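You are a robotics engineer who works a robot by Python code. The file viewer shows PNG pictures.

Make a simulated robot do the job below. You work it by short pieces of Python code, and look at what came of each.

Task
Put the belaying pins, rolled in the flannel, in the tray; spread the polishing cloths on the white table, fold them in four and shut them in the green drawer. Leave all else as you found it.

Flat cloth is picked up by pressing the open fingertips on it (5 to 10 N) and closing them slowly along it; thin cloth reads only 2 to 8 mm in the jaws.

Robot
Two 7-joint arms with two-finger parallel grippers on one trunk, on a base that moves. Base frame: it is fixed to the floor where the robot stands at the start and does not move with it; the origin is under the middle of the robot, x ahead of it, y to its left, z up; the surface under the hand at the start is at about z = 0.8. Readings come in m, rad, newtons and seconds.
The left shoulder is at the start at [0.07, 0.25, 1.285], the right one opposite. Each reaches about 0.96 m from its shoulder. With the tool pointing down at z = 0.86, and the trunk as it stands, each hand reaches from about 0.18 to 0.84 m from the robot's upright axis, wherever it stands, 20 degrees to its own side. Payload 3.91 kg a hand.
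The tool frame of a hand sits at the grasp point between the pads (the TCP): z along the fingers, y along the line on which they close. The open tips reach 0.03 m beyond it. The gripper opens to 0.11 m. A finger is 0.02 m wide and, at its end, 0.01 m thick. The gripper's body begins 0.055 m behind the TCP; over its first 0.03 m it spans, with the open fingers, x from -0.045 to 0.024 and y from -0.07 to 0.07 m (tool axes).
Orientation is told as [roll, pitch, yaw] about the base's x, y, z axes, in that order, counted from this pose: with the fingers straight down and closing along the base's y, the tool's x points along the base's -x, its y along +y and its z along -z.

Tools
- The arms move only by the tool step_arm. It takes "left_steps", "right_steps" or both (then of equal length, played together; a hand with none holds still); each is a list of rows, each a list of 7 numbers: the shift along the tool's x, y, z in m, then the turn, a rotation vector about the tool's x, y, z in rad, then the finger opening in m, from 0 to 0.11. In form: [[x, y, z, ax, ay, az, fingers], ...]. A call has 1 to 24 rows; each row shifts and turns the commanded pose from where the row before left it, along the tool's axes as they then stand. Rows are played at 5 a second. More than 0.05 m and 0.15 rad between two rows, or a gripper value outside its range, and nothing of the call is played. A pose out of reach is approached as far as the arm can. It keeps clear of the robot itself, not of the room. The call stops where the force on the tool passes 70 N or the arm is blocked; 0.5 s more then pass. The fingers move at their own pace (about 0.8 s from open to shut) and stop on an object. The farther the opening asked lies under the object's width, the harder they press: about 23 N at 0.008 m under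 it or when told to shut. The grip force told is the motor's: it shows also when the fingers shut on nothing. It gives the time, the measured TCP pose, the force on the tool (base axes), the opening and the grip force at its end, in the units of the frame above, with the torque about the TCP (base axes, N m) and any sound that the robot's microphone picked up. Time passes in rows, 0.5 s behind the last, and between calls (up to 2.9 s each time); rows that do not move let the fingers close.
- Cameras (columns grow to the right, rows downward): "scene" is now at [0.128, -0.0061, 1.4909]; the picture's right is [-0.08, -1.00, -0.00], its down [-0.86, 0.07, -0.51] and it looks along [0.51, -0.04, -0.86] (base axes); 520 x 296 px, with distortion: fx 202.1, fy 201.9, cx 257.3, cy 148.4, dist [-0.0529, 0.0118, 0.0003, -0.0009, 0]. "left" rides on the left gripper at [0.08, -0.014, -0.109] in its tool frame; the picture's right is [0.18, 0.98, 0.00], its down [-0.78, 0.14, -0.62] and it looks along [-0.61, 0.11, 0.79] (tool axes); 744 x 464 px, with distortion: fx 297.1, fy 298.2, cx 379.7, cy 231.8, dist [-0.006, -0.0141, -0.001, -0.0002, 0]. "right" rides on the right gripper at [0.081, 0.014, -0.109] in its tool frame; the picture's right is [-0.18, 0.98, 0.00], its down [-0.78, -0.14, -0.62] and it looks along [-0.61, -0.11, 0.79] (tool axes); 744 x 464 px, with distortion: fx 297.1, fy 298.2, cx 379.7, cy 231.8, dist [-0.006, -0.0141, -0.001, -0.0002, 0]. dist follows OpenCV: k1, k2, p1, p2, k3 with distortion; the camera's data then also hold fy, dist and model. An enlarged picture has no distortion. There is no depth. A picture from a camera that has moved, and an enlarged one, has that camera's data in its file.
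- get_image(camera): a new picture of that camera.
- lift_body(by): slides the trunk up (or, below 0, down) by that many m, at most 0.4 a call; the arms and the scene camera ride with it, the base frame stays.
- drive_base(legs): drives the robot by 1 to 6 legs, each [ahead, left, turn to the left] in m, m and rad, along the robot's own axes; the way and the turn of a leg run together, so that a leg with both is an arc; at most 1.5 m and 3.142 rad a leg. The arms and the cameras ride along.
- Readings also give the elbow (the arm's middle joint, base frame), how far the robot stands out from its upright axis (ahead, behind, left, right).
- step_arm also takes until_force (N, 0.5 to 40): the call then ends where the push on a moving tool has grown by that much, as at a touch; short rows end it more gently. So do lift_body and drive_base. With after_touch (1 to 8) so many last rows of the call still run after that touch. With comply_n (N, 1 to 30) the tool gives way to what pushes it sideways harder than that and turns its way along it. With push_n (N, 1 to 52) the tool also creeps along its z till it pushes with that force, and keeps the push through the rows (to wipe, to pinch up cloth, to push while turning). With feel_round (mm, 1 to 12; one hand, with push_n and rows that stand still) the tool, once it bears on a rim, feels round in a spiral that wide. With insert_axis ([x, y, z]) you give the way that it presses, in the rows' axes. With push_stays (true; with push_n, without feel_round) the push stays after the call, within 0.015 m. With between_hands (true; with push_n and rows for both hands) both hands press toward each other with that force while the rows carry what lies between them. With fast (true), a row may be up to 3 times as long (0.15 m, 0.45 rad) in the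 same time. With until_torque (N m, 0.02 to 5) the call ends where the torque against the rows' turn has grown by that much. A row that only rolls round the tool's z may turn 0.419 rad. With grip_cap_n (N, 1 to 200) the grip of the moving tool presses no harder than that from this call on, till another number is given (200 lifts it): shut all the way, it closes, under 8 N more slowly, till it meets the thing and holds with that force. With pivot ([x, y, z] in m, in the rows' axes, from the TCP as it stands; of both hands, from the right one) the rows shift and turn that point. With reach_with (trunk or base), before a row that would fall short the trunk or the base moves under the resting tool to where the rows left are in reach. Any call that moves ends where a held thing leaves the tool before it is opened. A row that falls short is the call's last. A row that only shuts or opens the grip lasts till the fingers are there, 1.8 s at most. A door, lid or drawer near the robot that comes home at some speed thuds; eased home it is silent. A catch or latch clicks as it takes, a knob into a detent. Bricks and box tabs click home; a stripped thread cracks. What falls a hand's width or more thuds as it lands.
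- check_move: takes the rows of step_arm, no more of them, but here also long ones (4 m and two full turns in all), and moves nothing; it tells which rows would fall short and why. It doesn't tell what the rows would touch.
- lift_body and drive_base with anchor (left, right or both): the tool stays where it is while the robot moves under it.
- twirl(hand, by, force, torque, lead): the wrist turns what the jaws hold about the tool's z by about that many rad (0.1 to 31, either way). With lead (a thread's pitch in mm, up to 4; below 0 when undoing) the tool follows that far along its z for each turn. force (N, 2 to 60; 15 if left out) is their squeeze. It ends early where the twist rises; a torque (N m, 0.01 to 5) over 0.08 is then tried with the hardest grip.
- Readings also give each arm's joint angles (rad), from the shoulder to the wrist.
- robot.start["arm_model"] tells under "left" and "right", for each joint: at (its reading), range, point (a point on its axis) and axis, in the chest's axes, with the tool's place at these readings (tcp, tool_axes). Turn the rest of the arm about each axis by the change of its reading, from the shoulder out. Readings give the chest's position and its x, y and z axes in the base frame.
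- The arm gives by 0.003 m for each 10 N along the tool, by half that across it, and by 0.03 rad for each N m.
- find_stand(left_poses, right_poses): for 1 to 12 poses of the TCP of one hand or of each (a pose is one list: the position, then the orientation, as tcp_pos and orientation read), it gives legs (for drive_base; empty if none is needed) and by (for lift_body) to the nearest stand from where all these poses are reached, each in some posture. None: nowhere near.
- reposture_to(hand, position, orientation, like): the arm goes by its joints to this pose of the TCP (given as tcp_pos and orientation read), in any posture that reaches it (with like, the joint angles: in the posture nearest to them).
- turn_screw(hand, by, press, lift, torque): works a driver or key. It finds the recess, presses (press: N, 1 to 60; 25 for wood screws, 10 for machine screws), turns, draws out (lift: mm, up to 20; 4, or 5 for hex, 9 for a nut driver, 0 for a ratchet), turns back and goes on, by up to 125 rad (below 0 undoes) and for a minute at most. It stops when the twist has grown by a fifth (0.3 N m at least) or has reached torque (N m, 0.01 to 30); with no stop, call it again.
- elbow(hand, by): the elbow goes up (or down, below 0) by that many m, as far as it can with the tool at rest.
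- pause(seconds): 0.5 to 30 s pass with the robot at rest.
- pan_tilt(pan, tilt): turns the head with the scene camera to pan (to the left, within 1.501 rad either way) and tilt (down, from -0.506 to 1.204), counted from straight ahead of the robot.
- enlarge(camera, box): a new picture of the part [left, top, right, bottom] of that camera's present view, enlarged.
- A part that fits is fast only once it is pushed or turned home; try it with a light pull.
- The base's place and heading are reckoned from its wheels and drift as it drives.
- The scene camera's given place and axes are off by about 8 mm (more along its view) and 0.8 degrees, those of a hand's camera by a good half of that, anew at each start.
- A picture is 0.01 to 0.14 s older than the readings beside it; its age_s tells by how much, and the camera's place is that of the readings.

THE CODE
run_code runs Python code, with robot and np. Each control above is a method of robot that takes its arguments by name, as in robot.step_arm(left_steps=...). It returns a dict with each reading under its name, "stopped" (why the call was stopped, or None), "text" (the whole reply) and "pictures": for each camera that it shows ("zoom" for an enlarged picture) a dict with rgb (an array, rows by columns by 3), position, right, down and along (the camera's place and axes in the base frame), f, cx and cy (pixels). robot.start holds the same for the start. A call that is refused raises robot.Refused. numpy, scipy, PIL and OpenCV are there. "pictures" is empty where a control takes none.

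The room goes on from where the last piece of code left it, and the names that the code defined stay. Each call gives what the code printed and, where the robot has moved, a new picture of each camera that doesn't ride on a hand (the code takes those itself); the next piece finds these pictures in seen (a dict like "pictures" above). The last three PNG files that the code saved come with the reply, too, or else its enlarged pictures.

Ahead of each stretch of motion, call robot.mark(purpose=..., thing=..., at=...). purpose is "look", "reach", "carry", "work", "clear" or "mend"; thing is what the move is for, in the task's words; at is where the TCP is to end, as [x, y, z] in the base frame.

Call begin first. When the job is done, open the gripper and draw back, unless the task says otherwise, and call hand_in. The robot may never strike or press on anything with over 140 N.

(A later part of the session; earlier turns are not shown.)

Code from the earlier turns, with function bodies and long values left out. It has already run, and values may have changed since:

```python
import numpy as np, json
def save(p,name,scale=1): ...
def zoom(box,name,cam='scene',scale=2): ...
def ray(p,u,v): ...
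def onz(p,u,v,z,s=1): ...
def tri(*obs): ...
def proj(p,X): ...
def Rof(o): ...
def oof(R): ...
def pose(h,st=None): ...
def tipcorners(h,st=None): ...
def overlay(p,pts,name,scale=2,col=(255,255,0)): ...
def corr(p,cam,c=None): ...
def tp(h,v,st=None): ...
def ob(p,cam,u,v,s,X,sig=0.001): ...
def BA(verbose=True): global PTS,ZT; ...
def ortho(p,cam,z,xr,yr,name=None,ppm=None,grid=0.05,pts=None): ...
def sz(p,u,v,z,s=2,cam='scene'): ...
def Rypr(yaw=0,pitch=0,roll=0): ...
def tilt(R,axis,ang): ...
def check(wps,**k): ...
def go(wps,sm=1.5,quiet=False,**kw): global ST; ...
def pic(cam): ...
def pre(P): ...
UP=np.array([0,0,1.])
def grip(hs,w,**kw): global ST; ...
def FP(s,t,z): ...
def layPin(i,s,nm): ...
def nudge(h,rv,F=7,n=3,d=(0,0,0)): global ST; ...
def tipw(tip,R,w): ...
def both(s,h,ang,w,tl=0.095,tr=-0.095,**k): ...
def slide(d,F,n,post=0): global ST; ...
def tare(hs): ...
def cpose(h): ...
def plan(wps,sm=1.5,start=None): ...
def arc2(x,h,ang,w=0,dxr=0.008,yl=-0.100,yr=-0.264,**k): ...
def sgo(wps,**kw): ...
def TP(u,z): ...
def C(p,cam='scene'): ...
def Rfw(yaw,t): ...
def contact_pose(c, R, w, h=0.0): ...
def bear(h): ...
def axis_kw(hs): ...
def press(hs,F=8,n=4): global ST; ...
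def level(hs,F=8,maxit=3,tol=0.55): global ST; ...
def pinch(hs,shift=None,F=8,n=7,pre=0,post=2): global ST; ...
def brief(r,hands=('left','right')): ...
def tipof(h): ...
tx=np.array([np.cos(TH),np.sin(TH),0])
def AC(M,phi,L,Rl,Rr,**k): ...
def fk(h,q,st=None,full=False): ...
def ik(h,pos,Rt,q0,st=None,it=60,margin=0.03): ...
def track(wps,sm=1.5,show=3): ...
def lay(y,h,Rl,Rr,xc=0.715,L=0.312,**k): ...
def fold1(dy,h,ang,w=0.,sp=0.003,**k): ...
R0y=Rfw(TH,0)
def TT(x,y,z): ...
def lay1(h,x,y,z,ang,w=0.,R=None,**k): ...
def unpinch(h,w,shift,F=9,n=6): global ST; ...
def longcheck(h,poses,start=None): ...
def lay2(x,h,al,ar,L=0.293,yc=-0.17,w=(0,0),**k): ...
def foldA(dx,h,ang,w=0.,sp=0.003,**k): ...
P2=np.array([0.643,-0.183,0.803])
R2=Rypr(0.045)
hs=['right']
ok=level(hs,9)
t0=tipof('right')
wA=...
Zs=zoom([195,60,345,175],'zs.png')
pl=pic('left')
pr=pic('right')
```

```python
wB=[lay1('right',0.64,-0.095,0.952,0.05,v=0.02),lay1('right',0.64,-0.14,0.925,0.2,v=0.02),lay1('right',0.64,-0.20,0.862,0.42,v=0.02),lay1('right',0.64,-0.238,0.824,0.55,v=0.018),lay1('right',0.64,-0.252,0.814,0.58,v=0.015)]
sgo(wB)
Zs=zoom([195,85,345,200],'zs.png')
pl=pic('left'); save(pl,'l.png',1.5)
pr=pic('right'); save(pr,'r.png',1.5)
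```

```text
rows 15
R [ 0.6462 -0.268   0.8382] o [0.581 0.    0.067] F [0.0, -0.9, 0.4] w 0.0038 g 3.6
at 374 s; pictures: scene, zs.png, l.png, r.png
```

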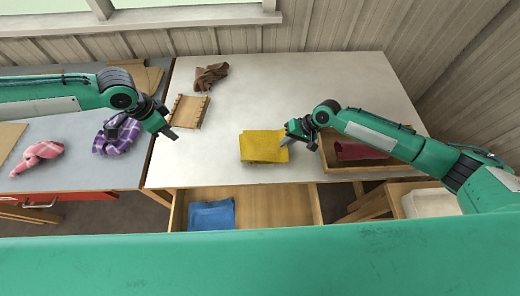

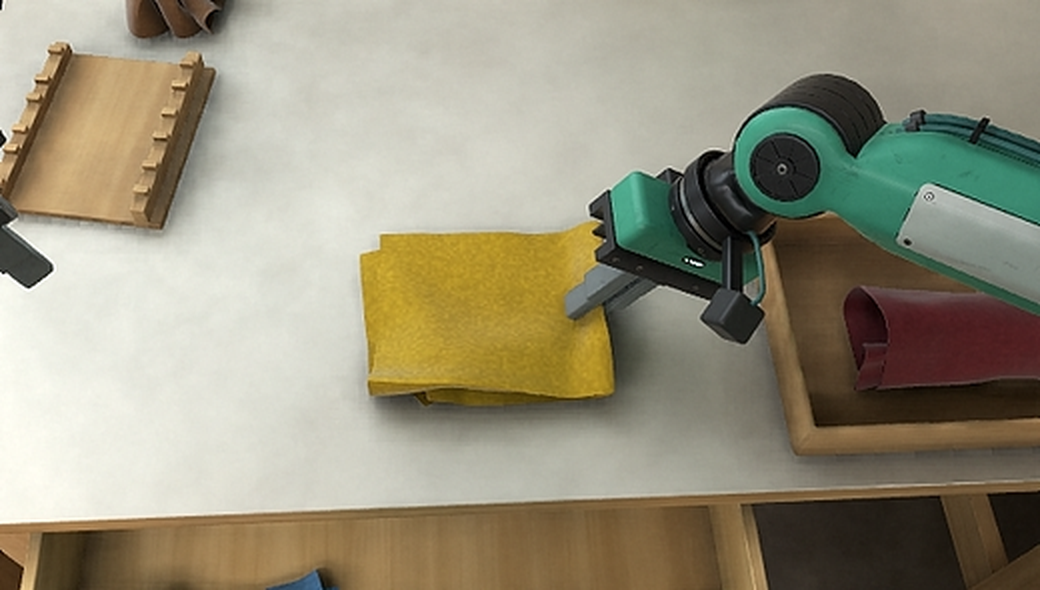

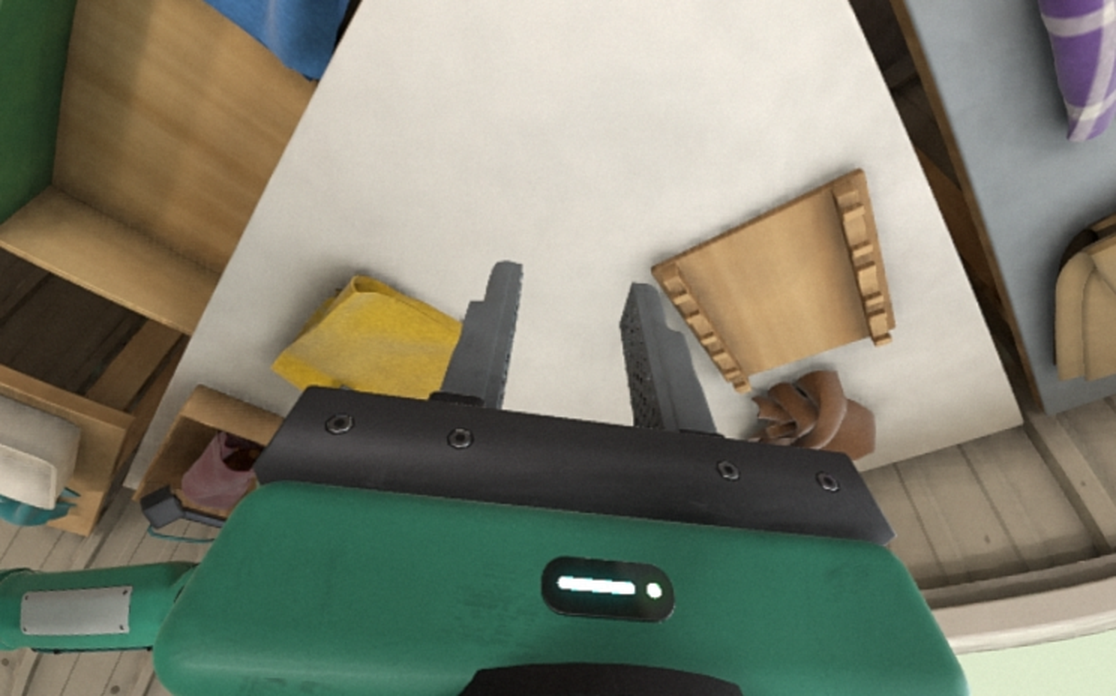

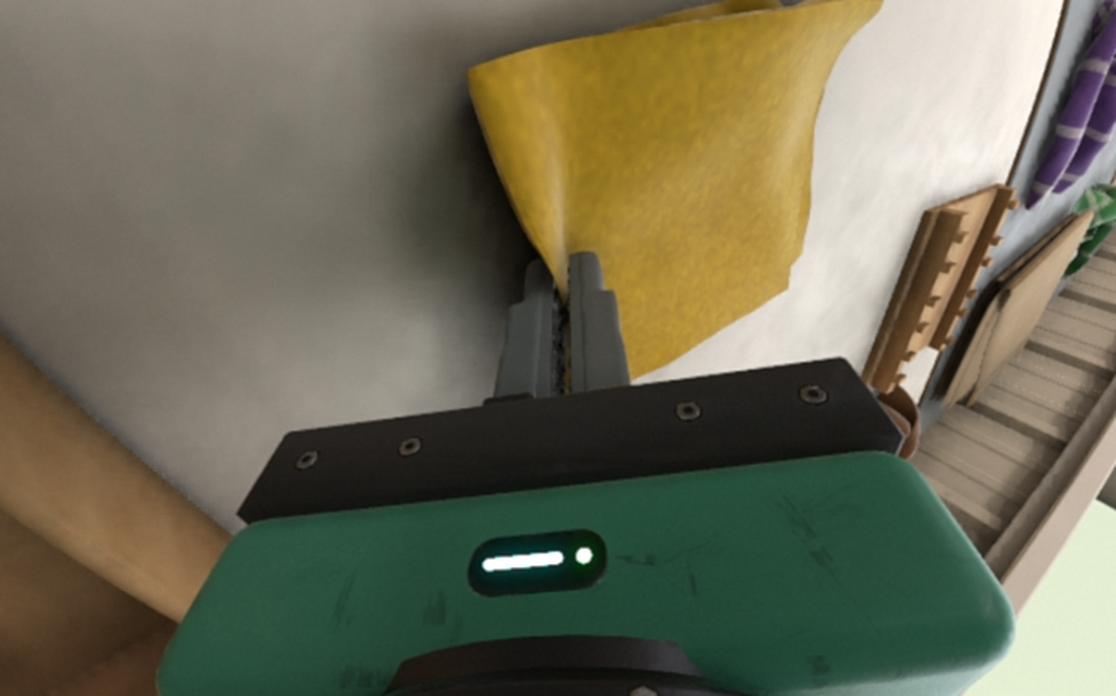

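```python
Z2=zoom([232,135,292,172],'zs.png')
Z3=zoom([170,160,320,270],'zl.png',cam='left',scale=1.5)
Z4=zoom([380,0,620,120],'zr.png',cam='right',scale=1.5)
```

```text
at 374 s; pictures: zs.png, zl.png, zr.png
```

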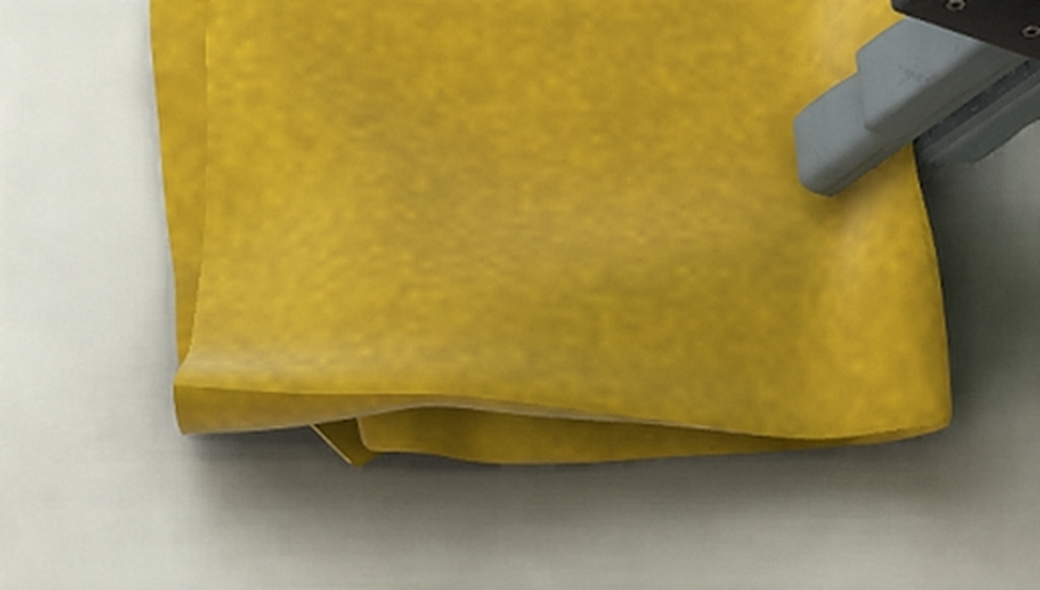

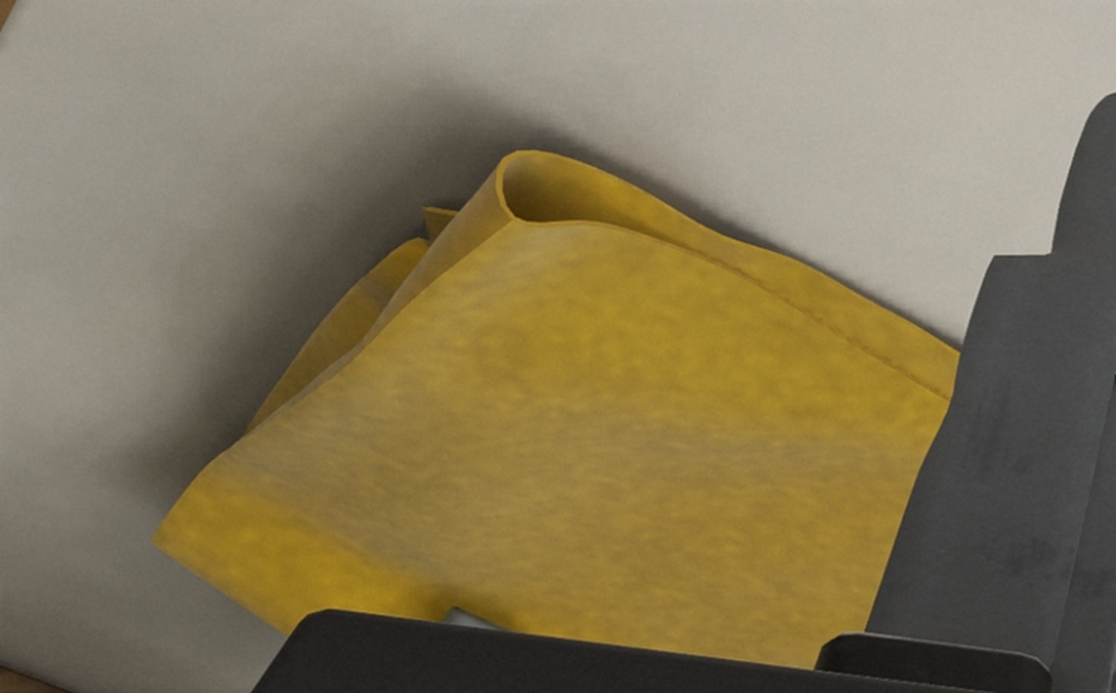

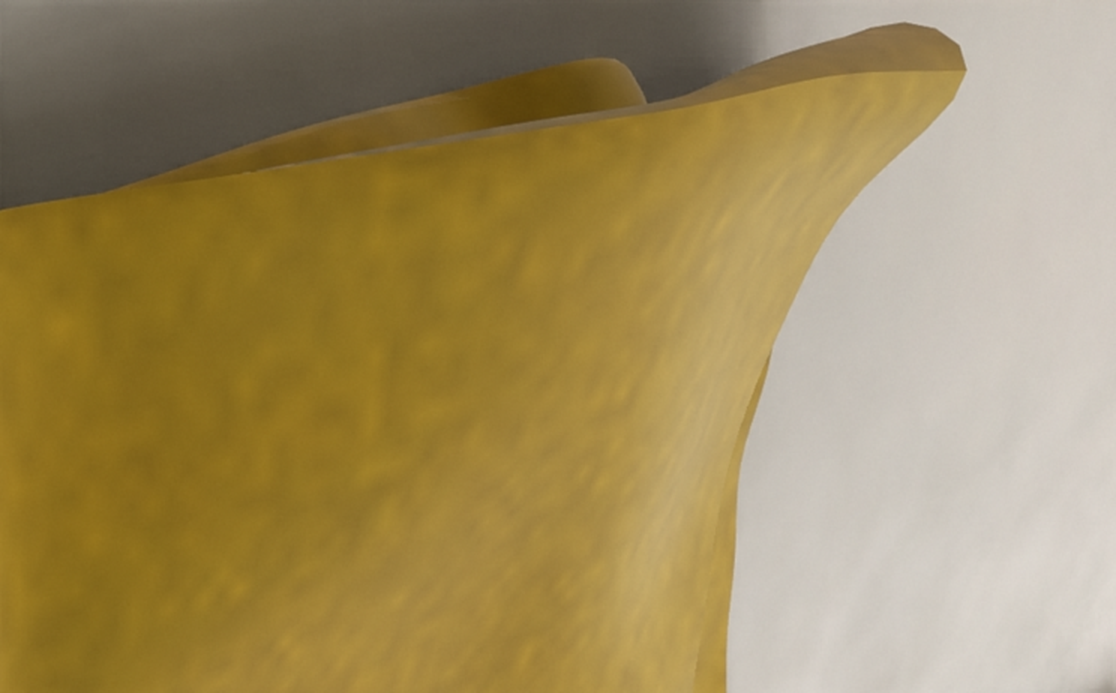

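```python
sgo([lay1('right',0.64,-0.275,0.822,0.45,v=0.012),lay1('right',0.64,-0.302,0.817,0.38,v=0.012)])
Z2=zoom([240,120,320,172],'zs.png')
pr=pic('right'); save(pr,'r.png',1.5)
```

```text
rows 6
R [ 0.6488 -0.3127  0.8449] o [0.384 0.002 0.064] F [0.0, -0.3, 0.0] w 0.0038 g 2.9
at 375 s; pictures: scene, zs.png, r.png
```

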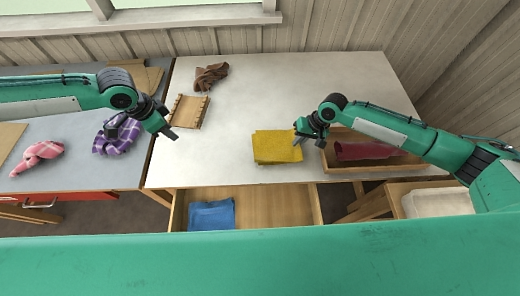

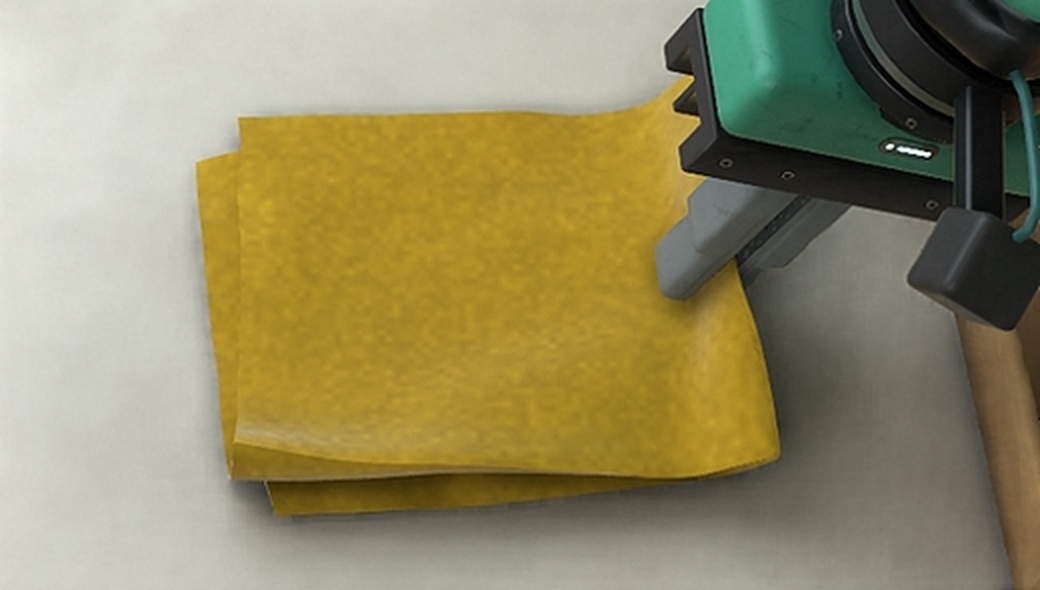

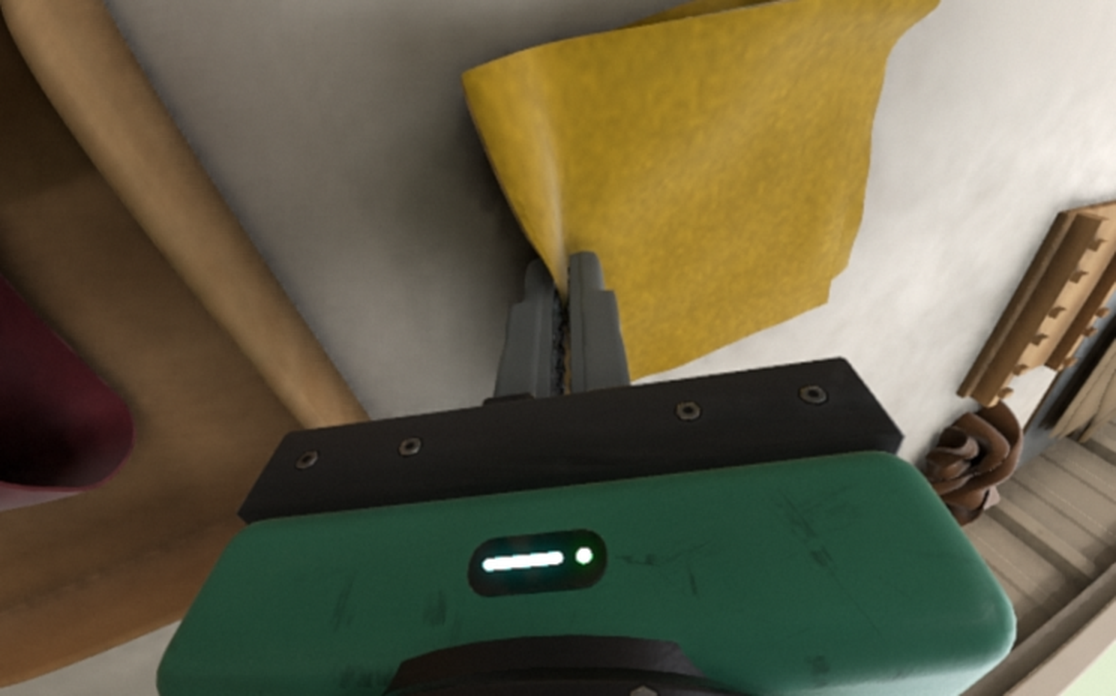

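```python
robot.mark(purpose='clear',thing='yellow polishing cloth',at=[0.65,-0.32,0.88])
sgo([lay1('right',0.64,-0.308,0.818,0.36,w=0.018,n=2),lay1('right',0.64,-0.325,0.832,0.25,w=0.04,n=2),lay1('right',0.64,-0.32,0.86,0.065,w=0.052,v=0.02)])
Z2=zoom([240,115,325,175],'zs.png')
ortho(Z2,'scene',0.806,[0.53,0.75],[-0.40,-0.10],'yo.png',grid=0.02)
pr=pic('right'); save(pr,'r.png',1.5)
ortho(pr,'right',0.806,[0.53,0.75],[-0.40,-0.10],'yo2.png',grid=0.02)
```

```text
rows 8
R [ 0.6497 -0.3212  0.8901] o [0.06  0.    0.061] F [0.1, -0.1, 0.1] w 0.0525 g 0.1
at 377 s; pictures: scene, yo.png, r.png, yo2.png
```

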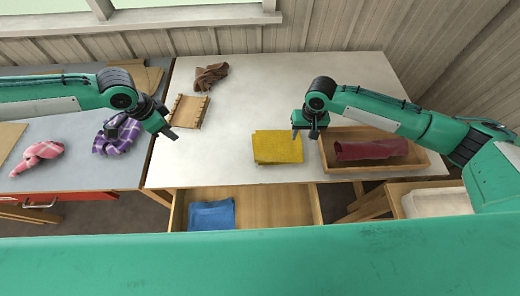

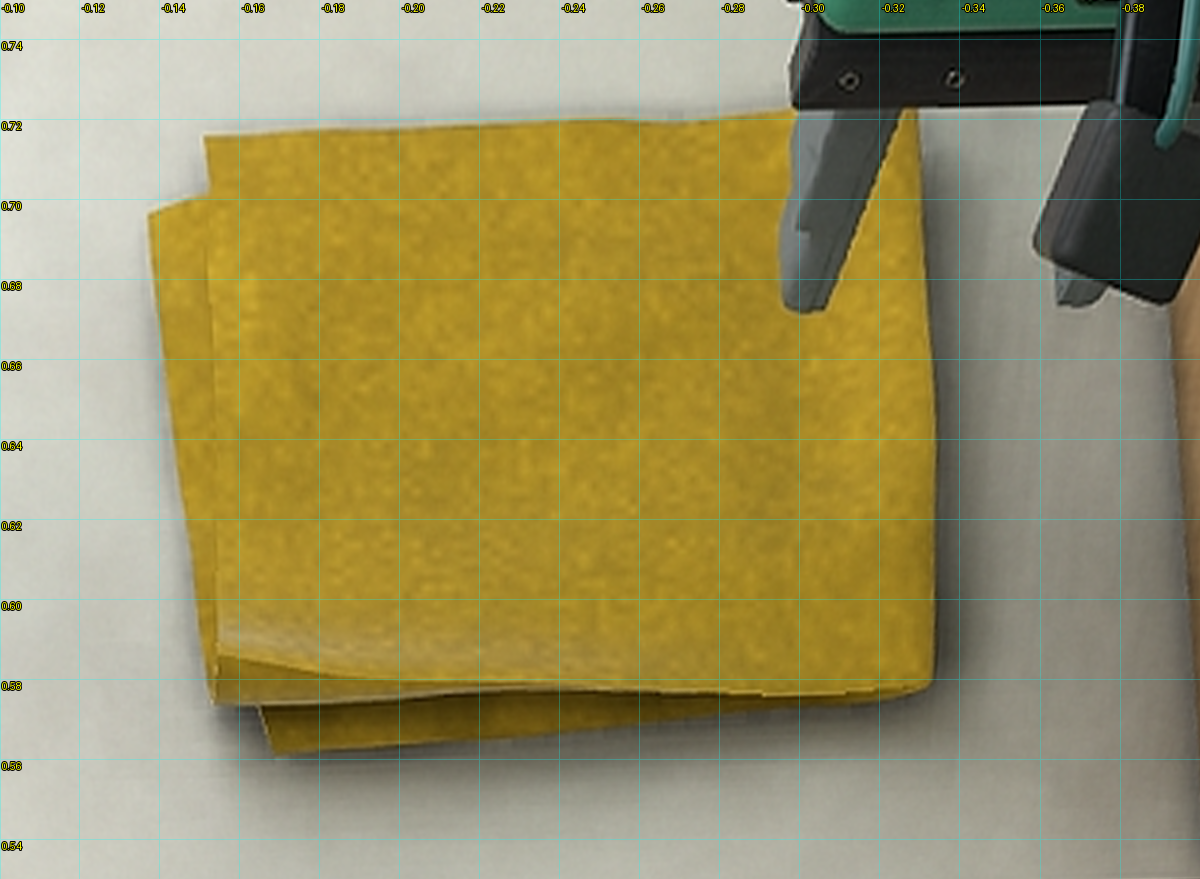

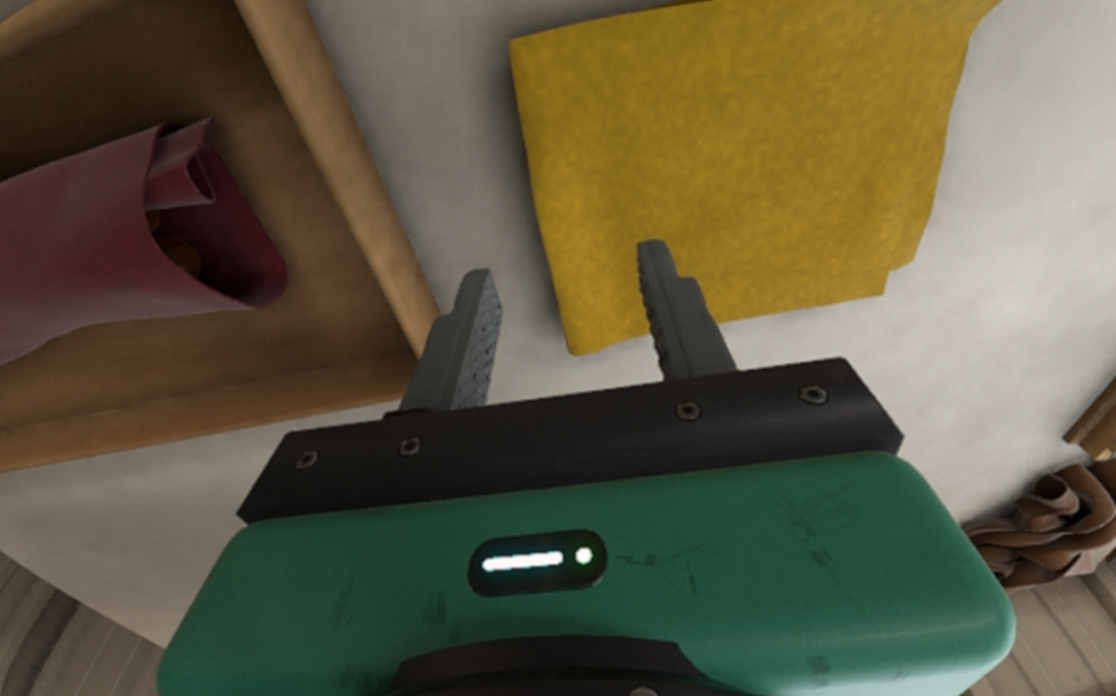

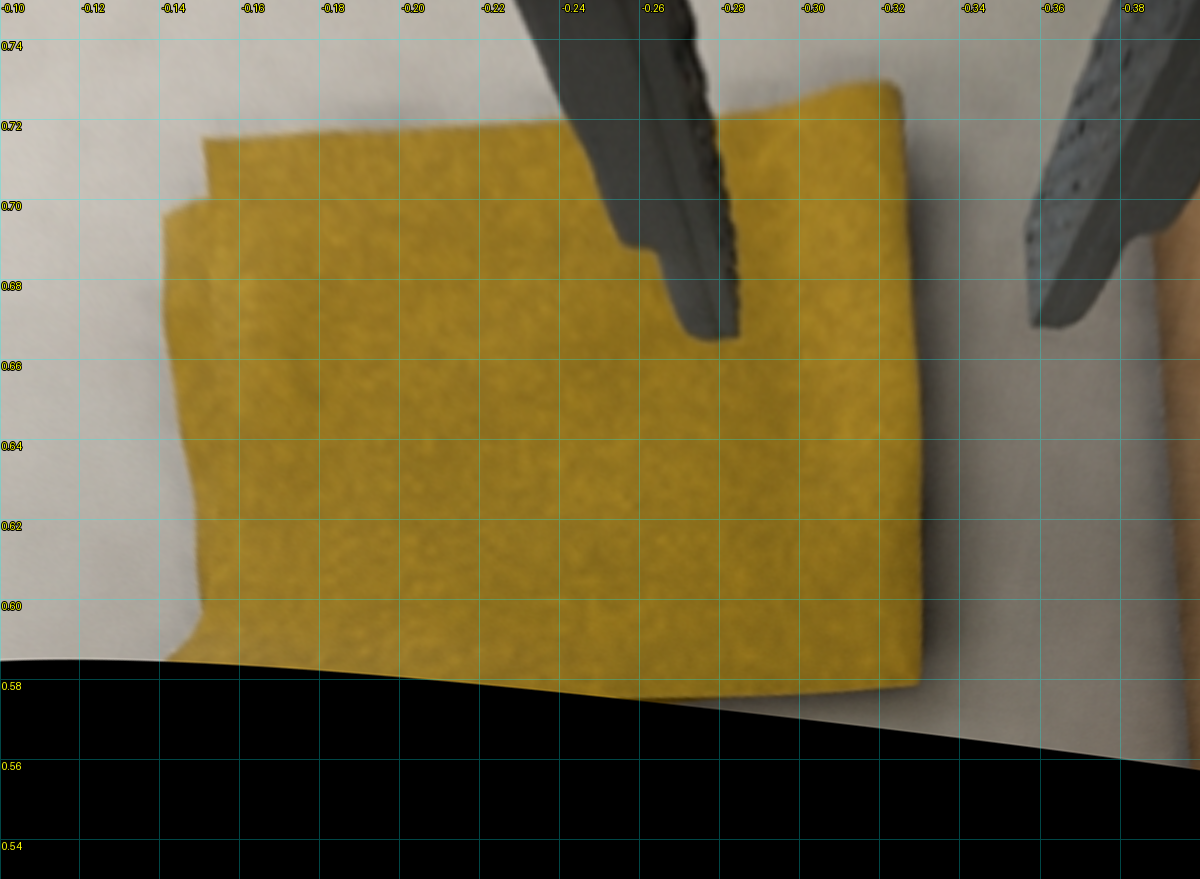

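```python
ST=robot.pause(seconds=1.5)
R3=tilt(Rypr(0.03),[1,0,0],0.065); P3=np.array([0.648,-0.3135,0.803])
robot.mark(purpose='reach',thing='yellow polishing cloth',at=[0.648,-0.315,0.834])
sgo([dict(right=tipw(P3+UP*0.008,R3,0.049),v=0.02)])
tare(['right']); press('right',9,4); print(bear('right'))
pr=pic('right'); save(pr,'r.png',1.5)
```

```text
rows 4
R [ 0.6477 -0.3156  0.8407] o [ 0.068 -0.002  0.037] F [-0.3, -0.2, 0.3] w 0.0496 g 0.0
R [ 0.6481 -0.3146  0.8335] o [ 0.065 -0.005  0.035] F [-0.2, -1.0, 10.7] w 0.0496 g 0.1
(np.float64(-0.02143300829008102), array([ 0.1, -0.8, 10.4]), array([ 0.9994,  0.0353, -0.    ]))
at 381 s; pictures: scene, r.png
```

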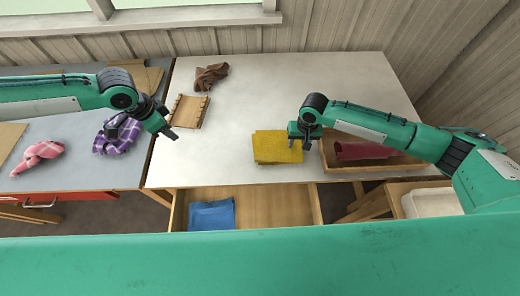

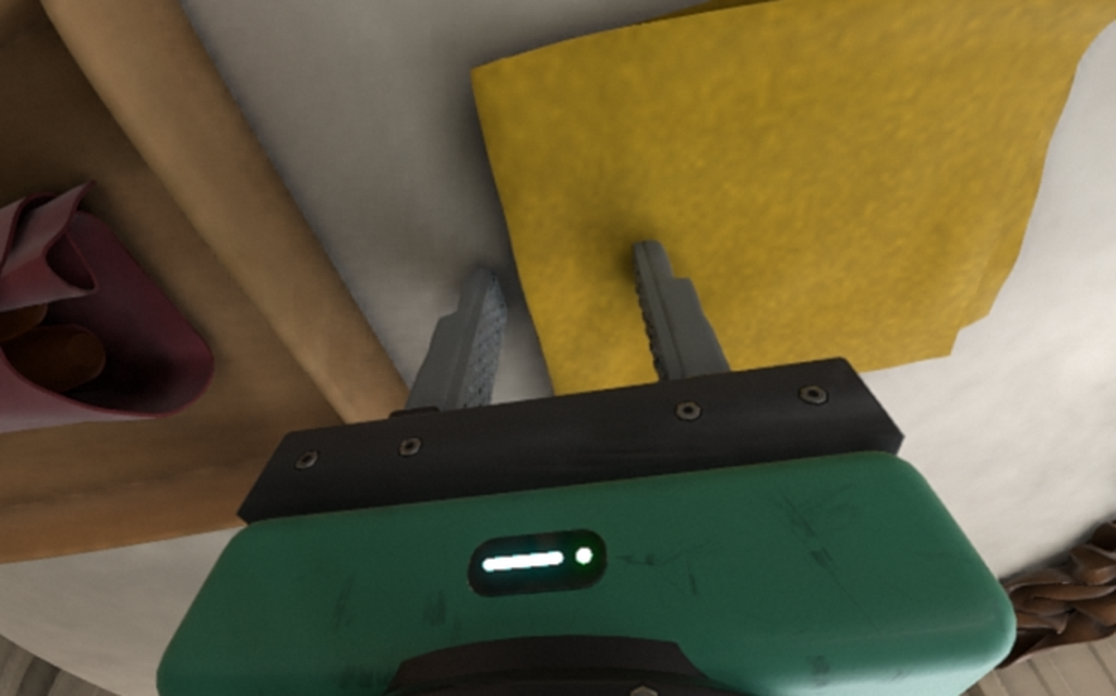

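```python
pinch('right',shift=[0,0.021,0],F=9,n=8)
pr=pic('right'); save(pr,'r.png',1.5)
Z2=zoom([240,115,325,175],'zs.png')
```

```text
R [ 0.6493 -0.2943  0.8343] o [0.066 0.    0.037] F [0.3, -2.8, 9.3] w 0.0063 g 7.4
at 384 s; pictures: scene, r.png, zs.png
```

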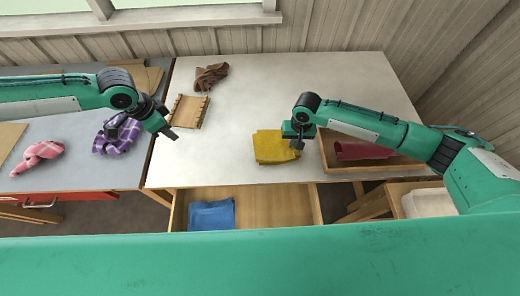

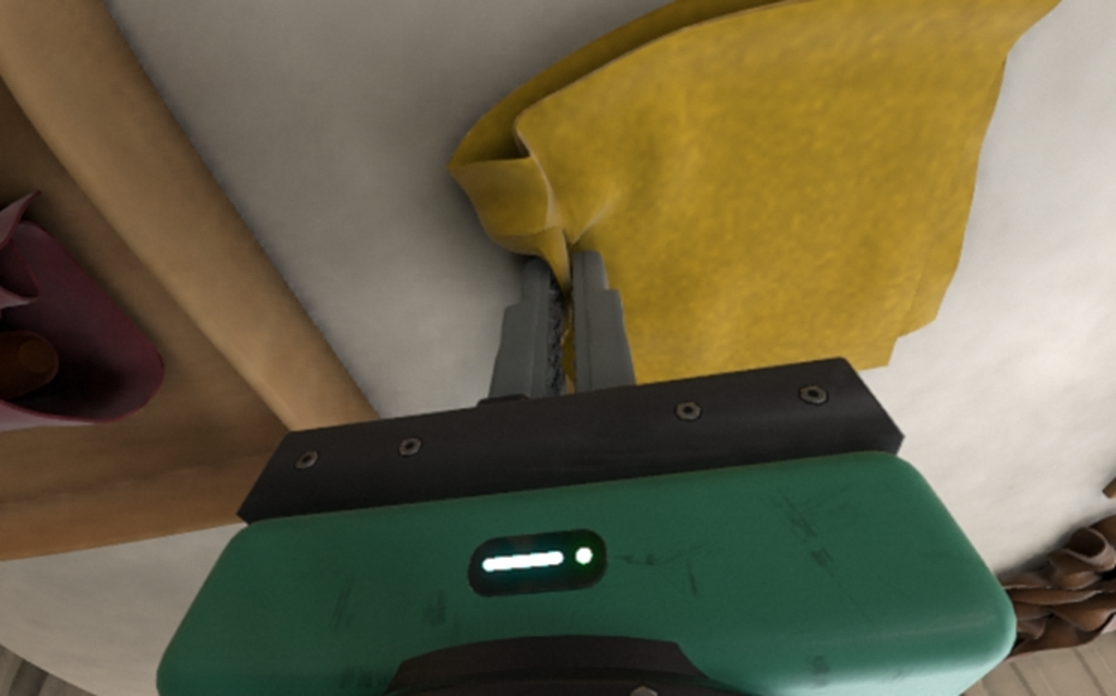

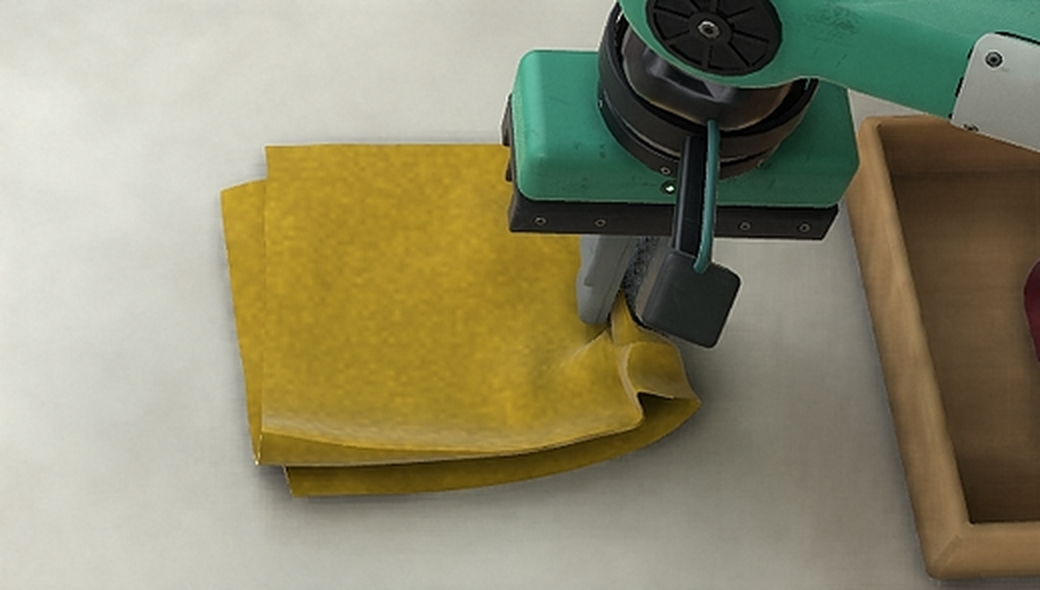

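```python
t0=tipof('right')
wA=[dict(right=tipw([t0[0],t0[1],0.808],pose('right')[1],0),n=3),lay1('right',0.638,-0.26,0.89,0.03,v=0.025),lay1('right',0.62,-0.19,0.975,0.0,v=0.025)]
wB=[lay1('right',0.50,-0.14,0.985,0.0,v=0.03),lay1('right',0.41,-0.125,0.96,0.0,v=0.03),lay1('right',0.40,-0.122,0.87,0.0,v=0.025)]
wC=[lay1('right',0.40,-0.135,0.84,0.03,v=0.018),lay1('right',0.40,-0.19,0.81,0.1,v=0.018),lay1('right',0.40,-0.26,0.75,0.2,v=0.018),lay1('right',0.40,-0.315,0.712,0.2,v=0.015)]
print(longcheck('right',[w['right'] for w in wA+wB+wC]))
track(wA+wB+wC,show=5)
robot.mark(purpose='carry',thing='yellow polishing cloth',at=[0.41,-0.32,0.735])
sgo(wA)
Zs=zoom([205,70,345,185],'zs.png')
pl=pic('left'); save(pl,'l.png',1.5)
pr=pic('right'); save(pr,'r.png',1.5)
```

```text
every row is in reach
r 5 [ 0.88  0.63 -1.29  1.79  1.03 -1.49  1.12] 0.0
r 10 [ 1.03  0.49 -1.25  1.88  1.13 -1.73  1.29] 0.0
r 15 [ 1.04  0.32 -1.28  2.06  1.16 -1.88  1.61] 0.0
r 20 [ 0.91  0.18 -1.45  2.22  1.02 -1.93  1.91] 0.0
r 25 [ 0.8   0.29 -1.62  2.13  0.79 -1.7   1.81] 0.0
r 30 [ 0.74  0.56 -1.67  2.2   0.67 -1.44  1.68] 0.0
r 35 [ 0.68  0.77 -1.71  2.15  0.6  -1.15  1.55] 0.0
r 39 [ 0.66  0.85 -1.73  2.1   0.59 -1.03  1.48] 0.0
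rows 13
R [ 0.6206 -0.1892  1.0051] o [0.002 0.004 0.061] F [0.2, -0.1, -0.7] w 0.0036 g 22.5
at 388 s; pictures: scene, zs.png, l.png, r.png
```

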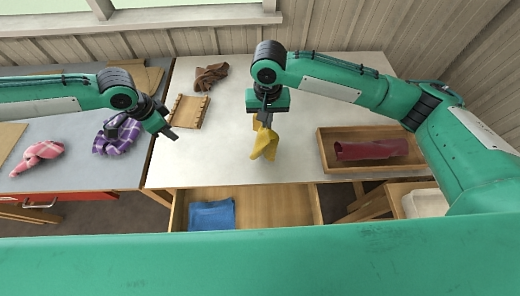

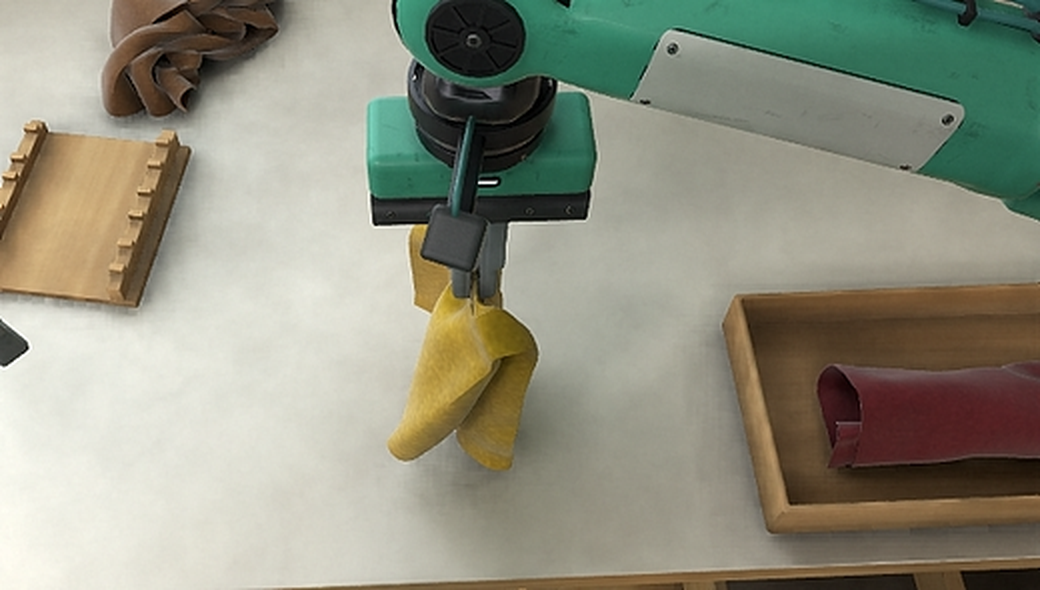

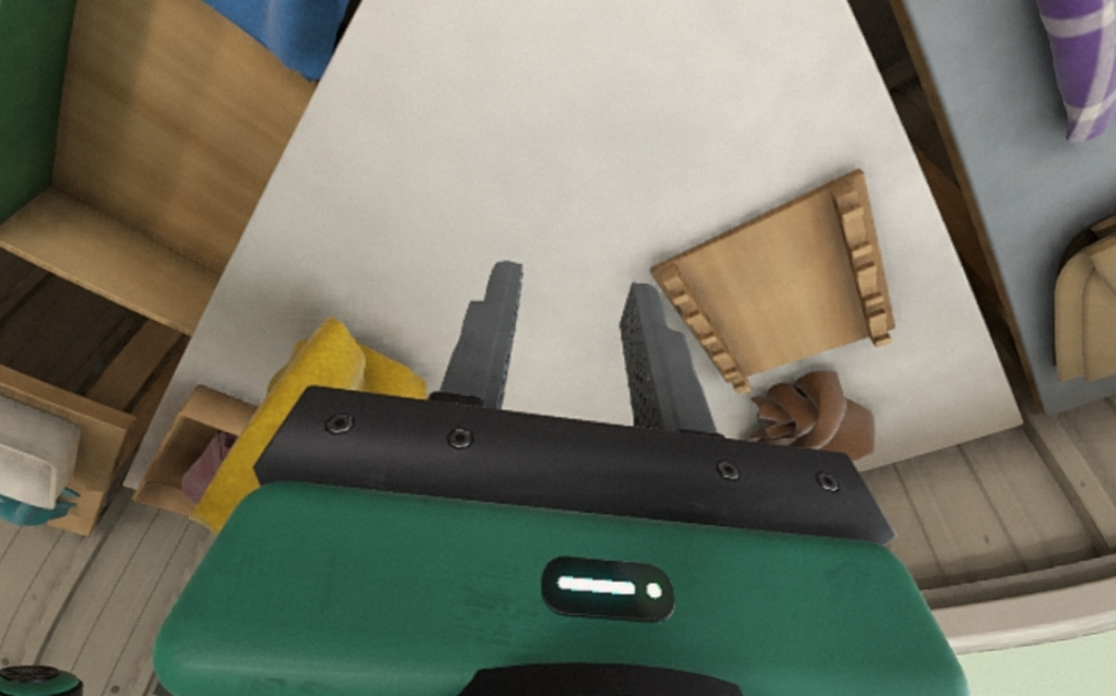

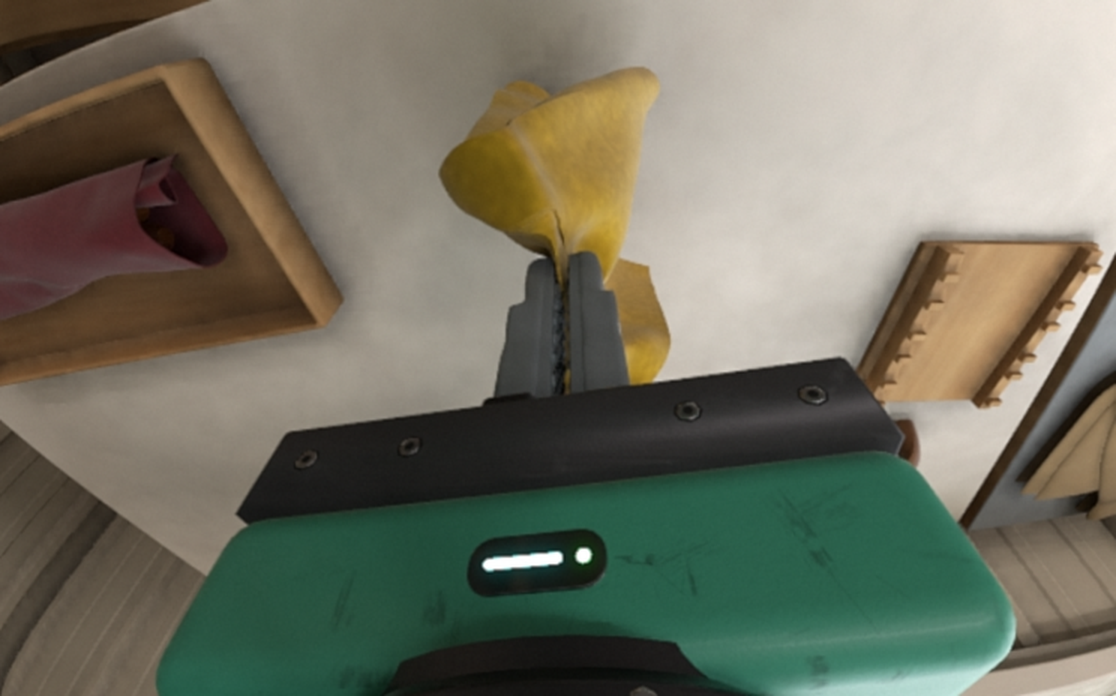

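```python
print(tri((C(Zs),495,468,2),(C(pr,'right'),523,82,1.5)))
print(tri((C(Zs),400,459,2),(C(pr,'right'),648,70,1.5),(C(pl,'left'),331,321,1.5)))
print(tri((C(Zs),416,305,2),(C(pr,'right'),648,266,1.5)))
wB=[lay1('right',0.50,-0.14,0.99,0.0,v=0.03),lay1('right',0.41,-0.125,0.97,0.0,v=0.03),lay1('right',0.40,-0.122,0.875,0.0,v=0.025)]
sgo(wB)
Zs=zoom([170,130,340,245],'zs.png')
pr=pic('right'); save(pr,'r.png',1.5)
```

```text
(array([ 0.576 , -0.2111,  0.8147]), [0.0004, 0.0004])
(array([ 0.5758, -0.1419,  0.8324]), [0.0033, 0.0025, 0.0021])
(array([ 0.6568, -0.1521,  0.9028]), [0.0023, 0.0023])
rows 13
R [ 0.3971 -0.1222  0.9036] o [ 0.002 -0.003  0.06 ] F [-0.4, -0.5, -0.4] w 0.0036 g 22.5
at 393 s; pictures: scene, zs.png, r.png
```

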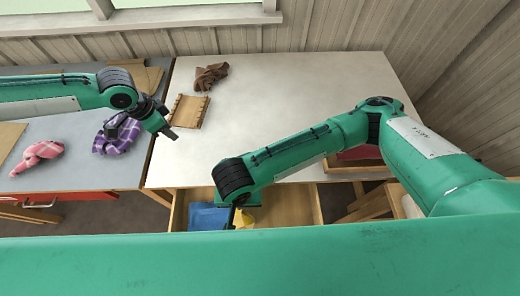

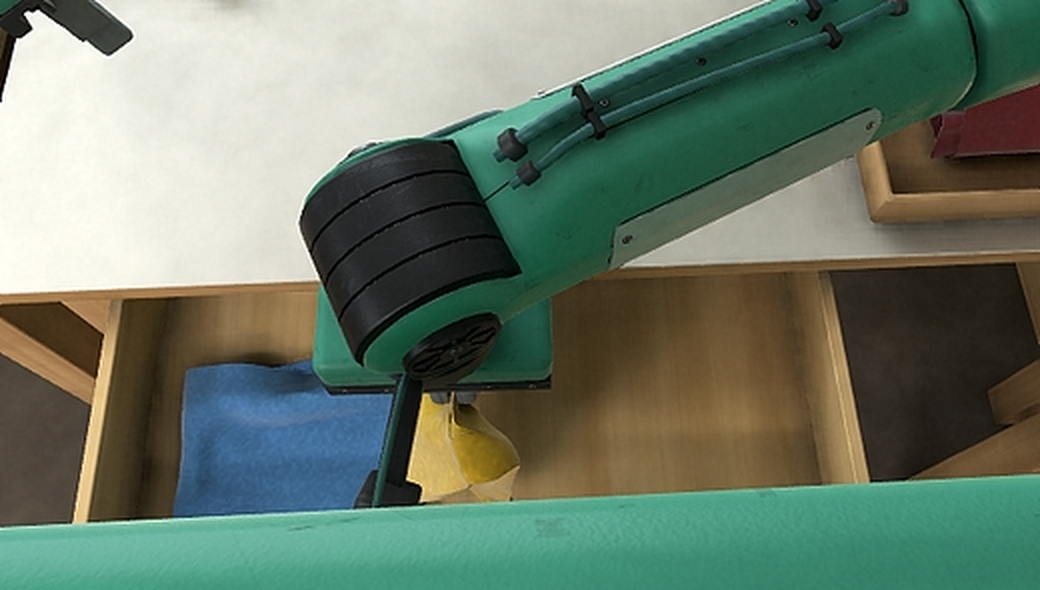

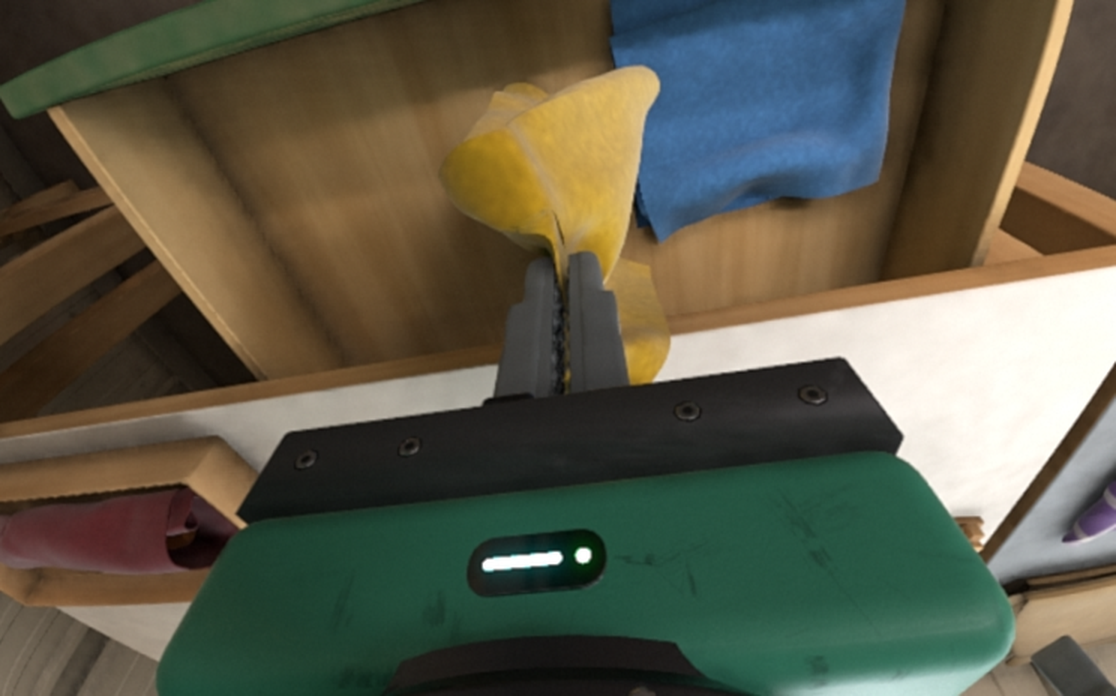

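```python
wC=[lay1('right',0.40,-0.132,0.848,0.03,v=0.018),lay1('right',0.40,-0.195,0.818,0.1,v=0.018),lay1('right',0.40,-0.268,0.75,0.2,v=0.018),lay1('right',0.40,-0.322,0.714,0.2,v=0.015)]
sgo(wC)
Zs=zoom([170,130,340,245],'zs.png')
pr=pic('right'); save(pr,'r.png',1.5)
```

```text
rows 18
R [ 0.4116 -0.3282  0.7449] o [ 0.196 -0.002  0.068] F [0.0, -0.4, -0.2] w 0.0036 g 23.0
at 398 s; pictures: scene, zs.png, r.png
```

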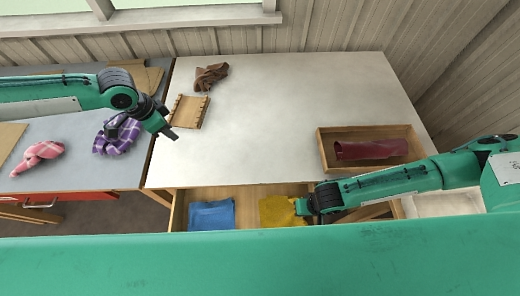

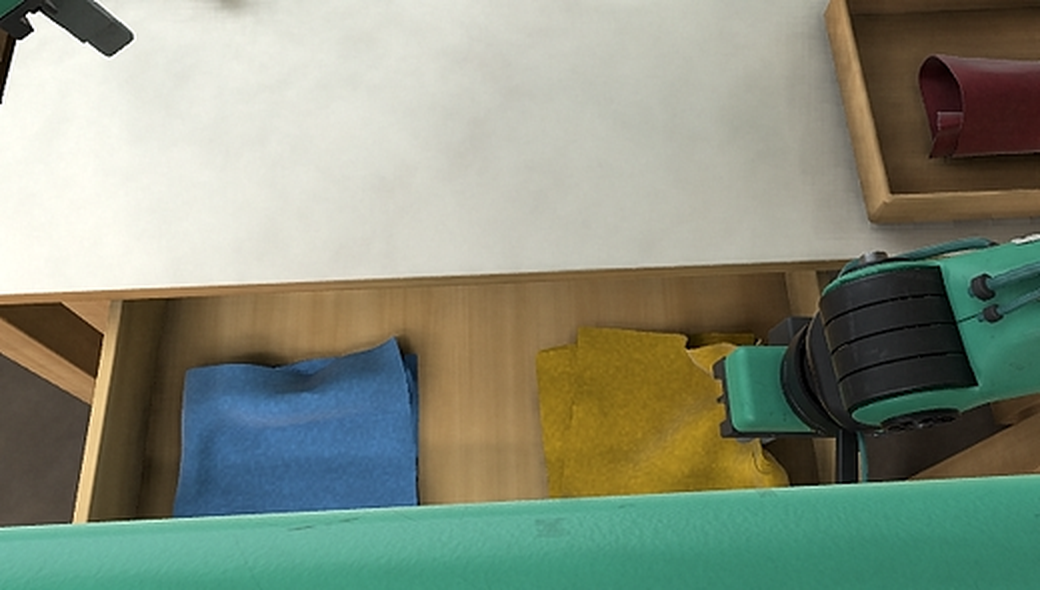

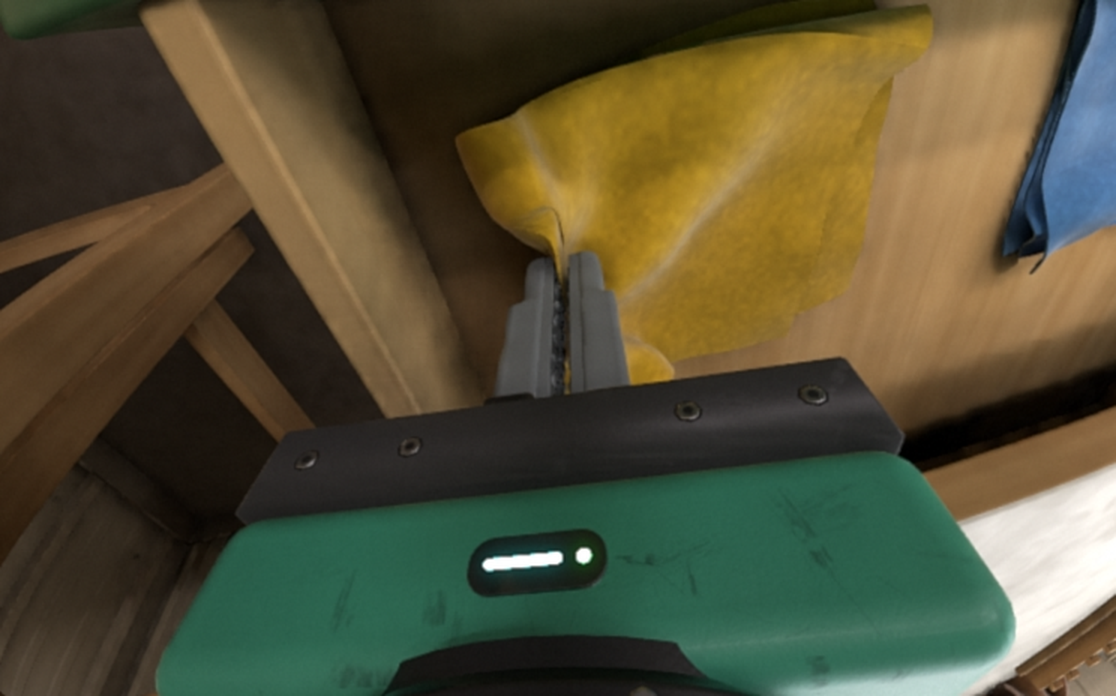

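```python
sgo([lay1('right',0.40,-0.324,0.697,0.08,v=0.01)],until_force=3)
robot.mark(purpose='clear',thing='yellow polishing cloth',at=[0.42,-0.33,0.87])
sgo([lay1('right',0.40,-0.330,0.699,0.05,w=0.028,n=3),lay1('right',0.40,-0.332,0.74,0.03,w=0.03,v=0.02),lay1('right',0.41,-0.335,0.85,0.0,w=0.035,v=0.035)])
Zs=zoom([170,130,340,245],'zs.png')
pr=pic('right'); save(pr,'r.png',1.5)
ortho(pr,'right',0.695,[0.28,0.54],[-0.42,-0.05],'yo2.png',grid=0.05)
```

```text
rows 4
R [ 0.4098 -0.3261  0.7267] o [0.08  0.002 0.068] F [-0.1, -0.6, 0.2] w 0.0036 g 23.0
rows 10
R [ 0.42   -0.3348  0.8798] o [ 0.    -0.002  0.061] F [-0.5, -0.5, -0.3] w 0.0361 g 0.1
at 402 s; pictures: scene, zs.png, r.png, yo2.png
```

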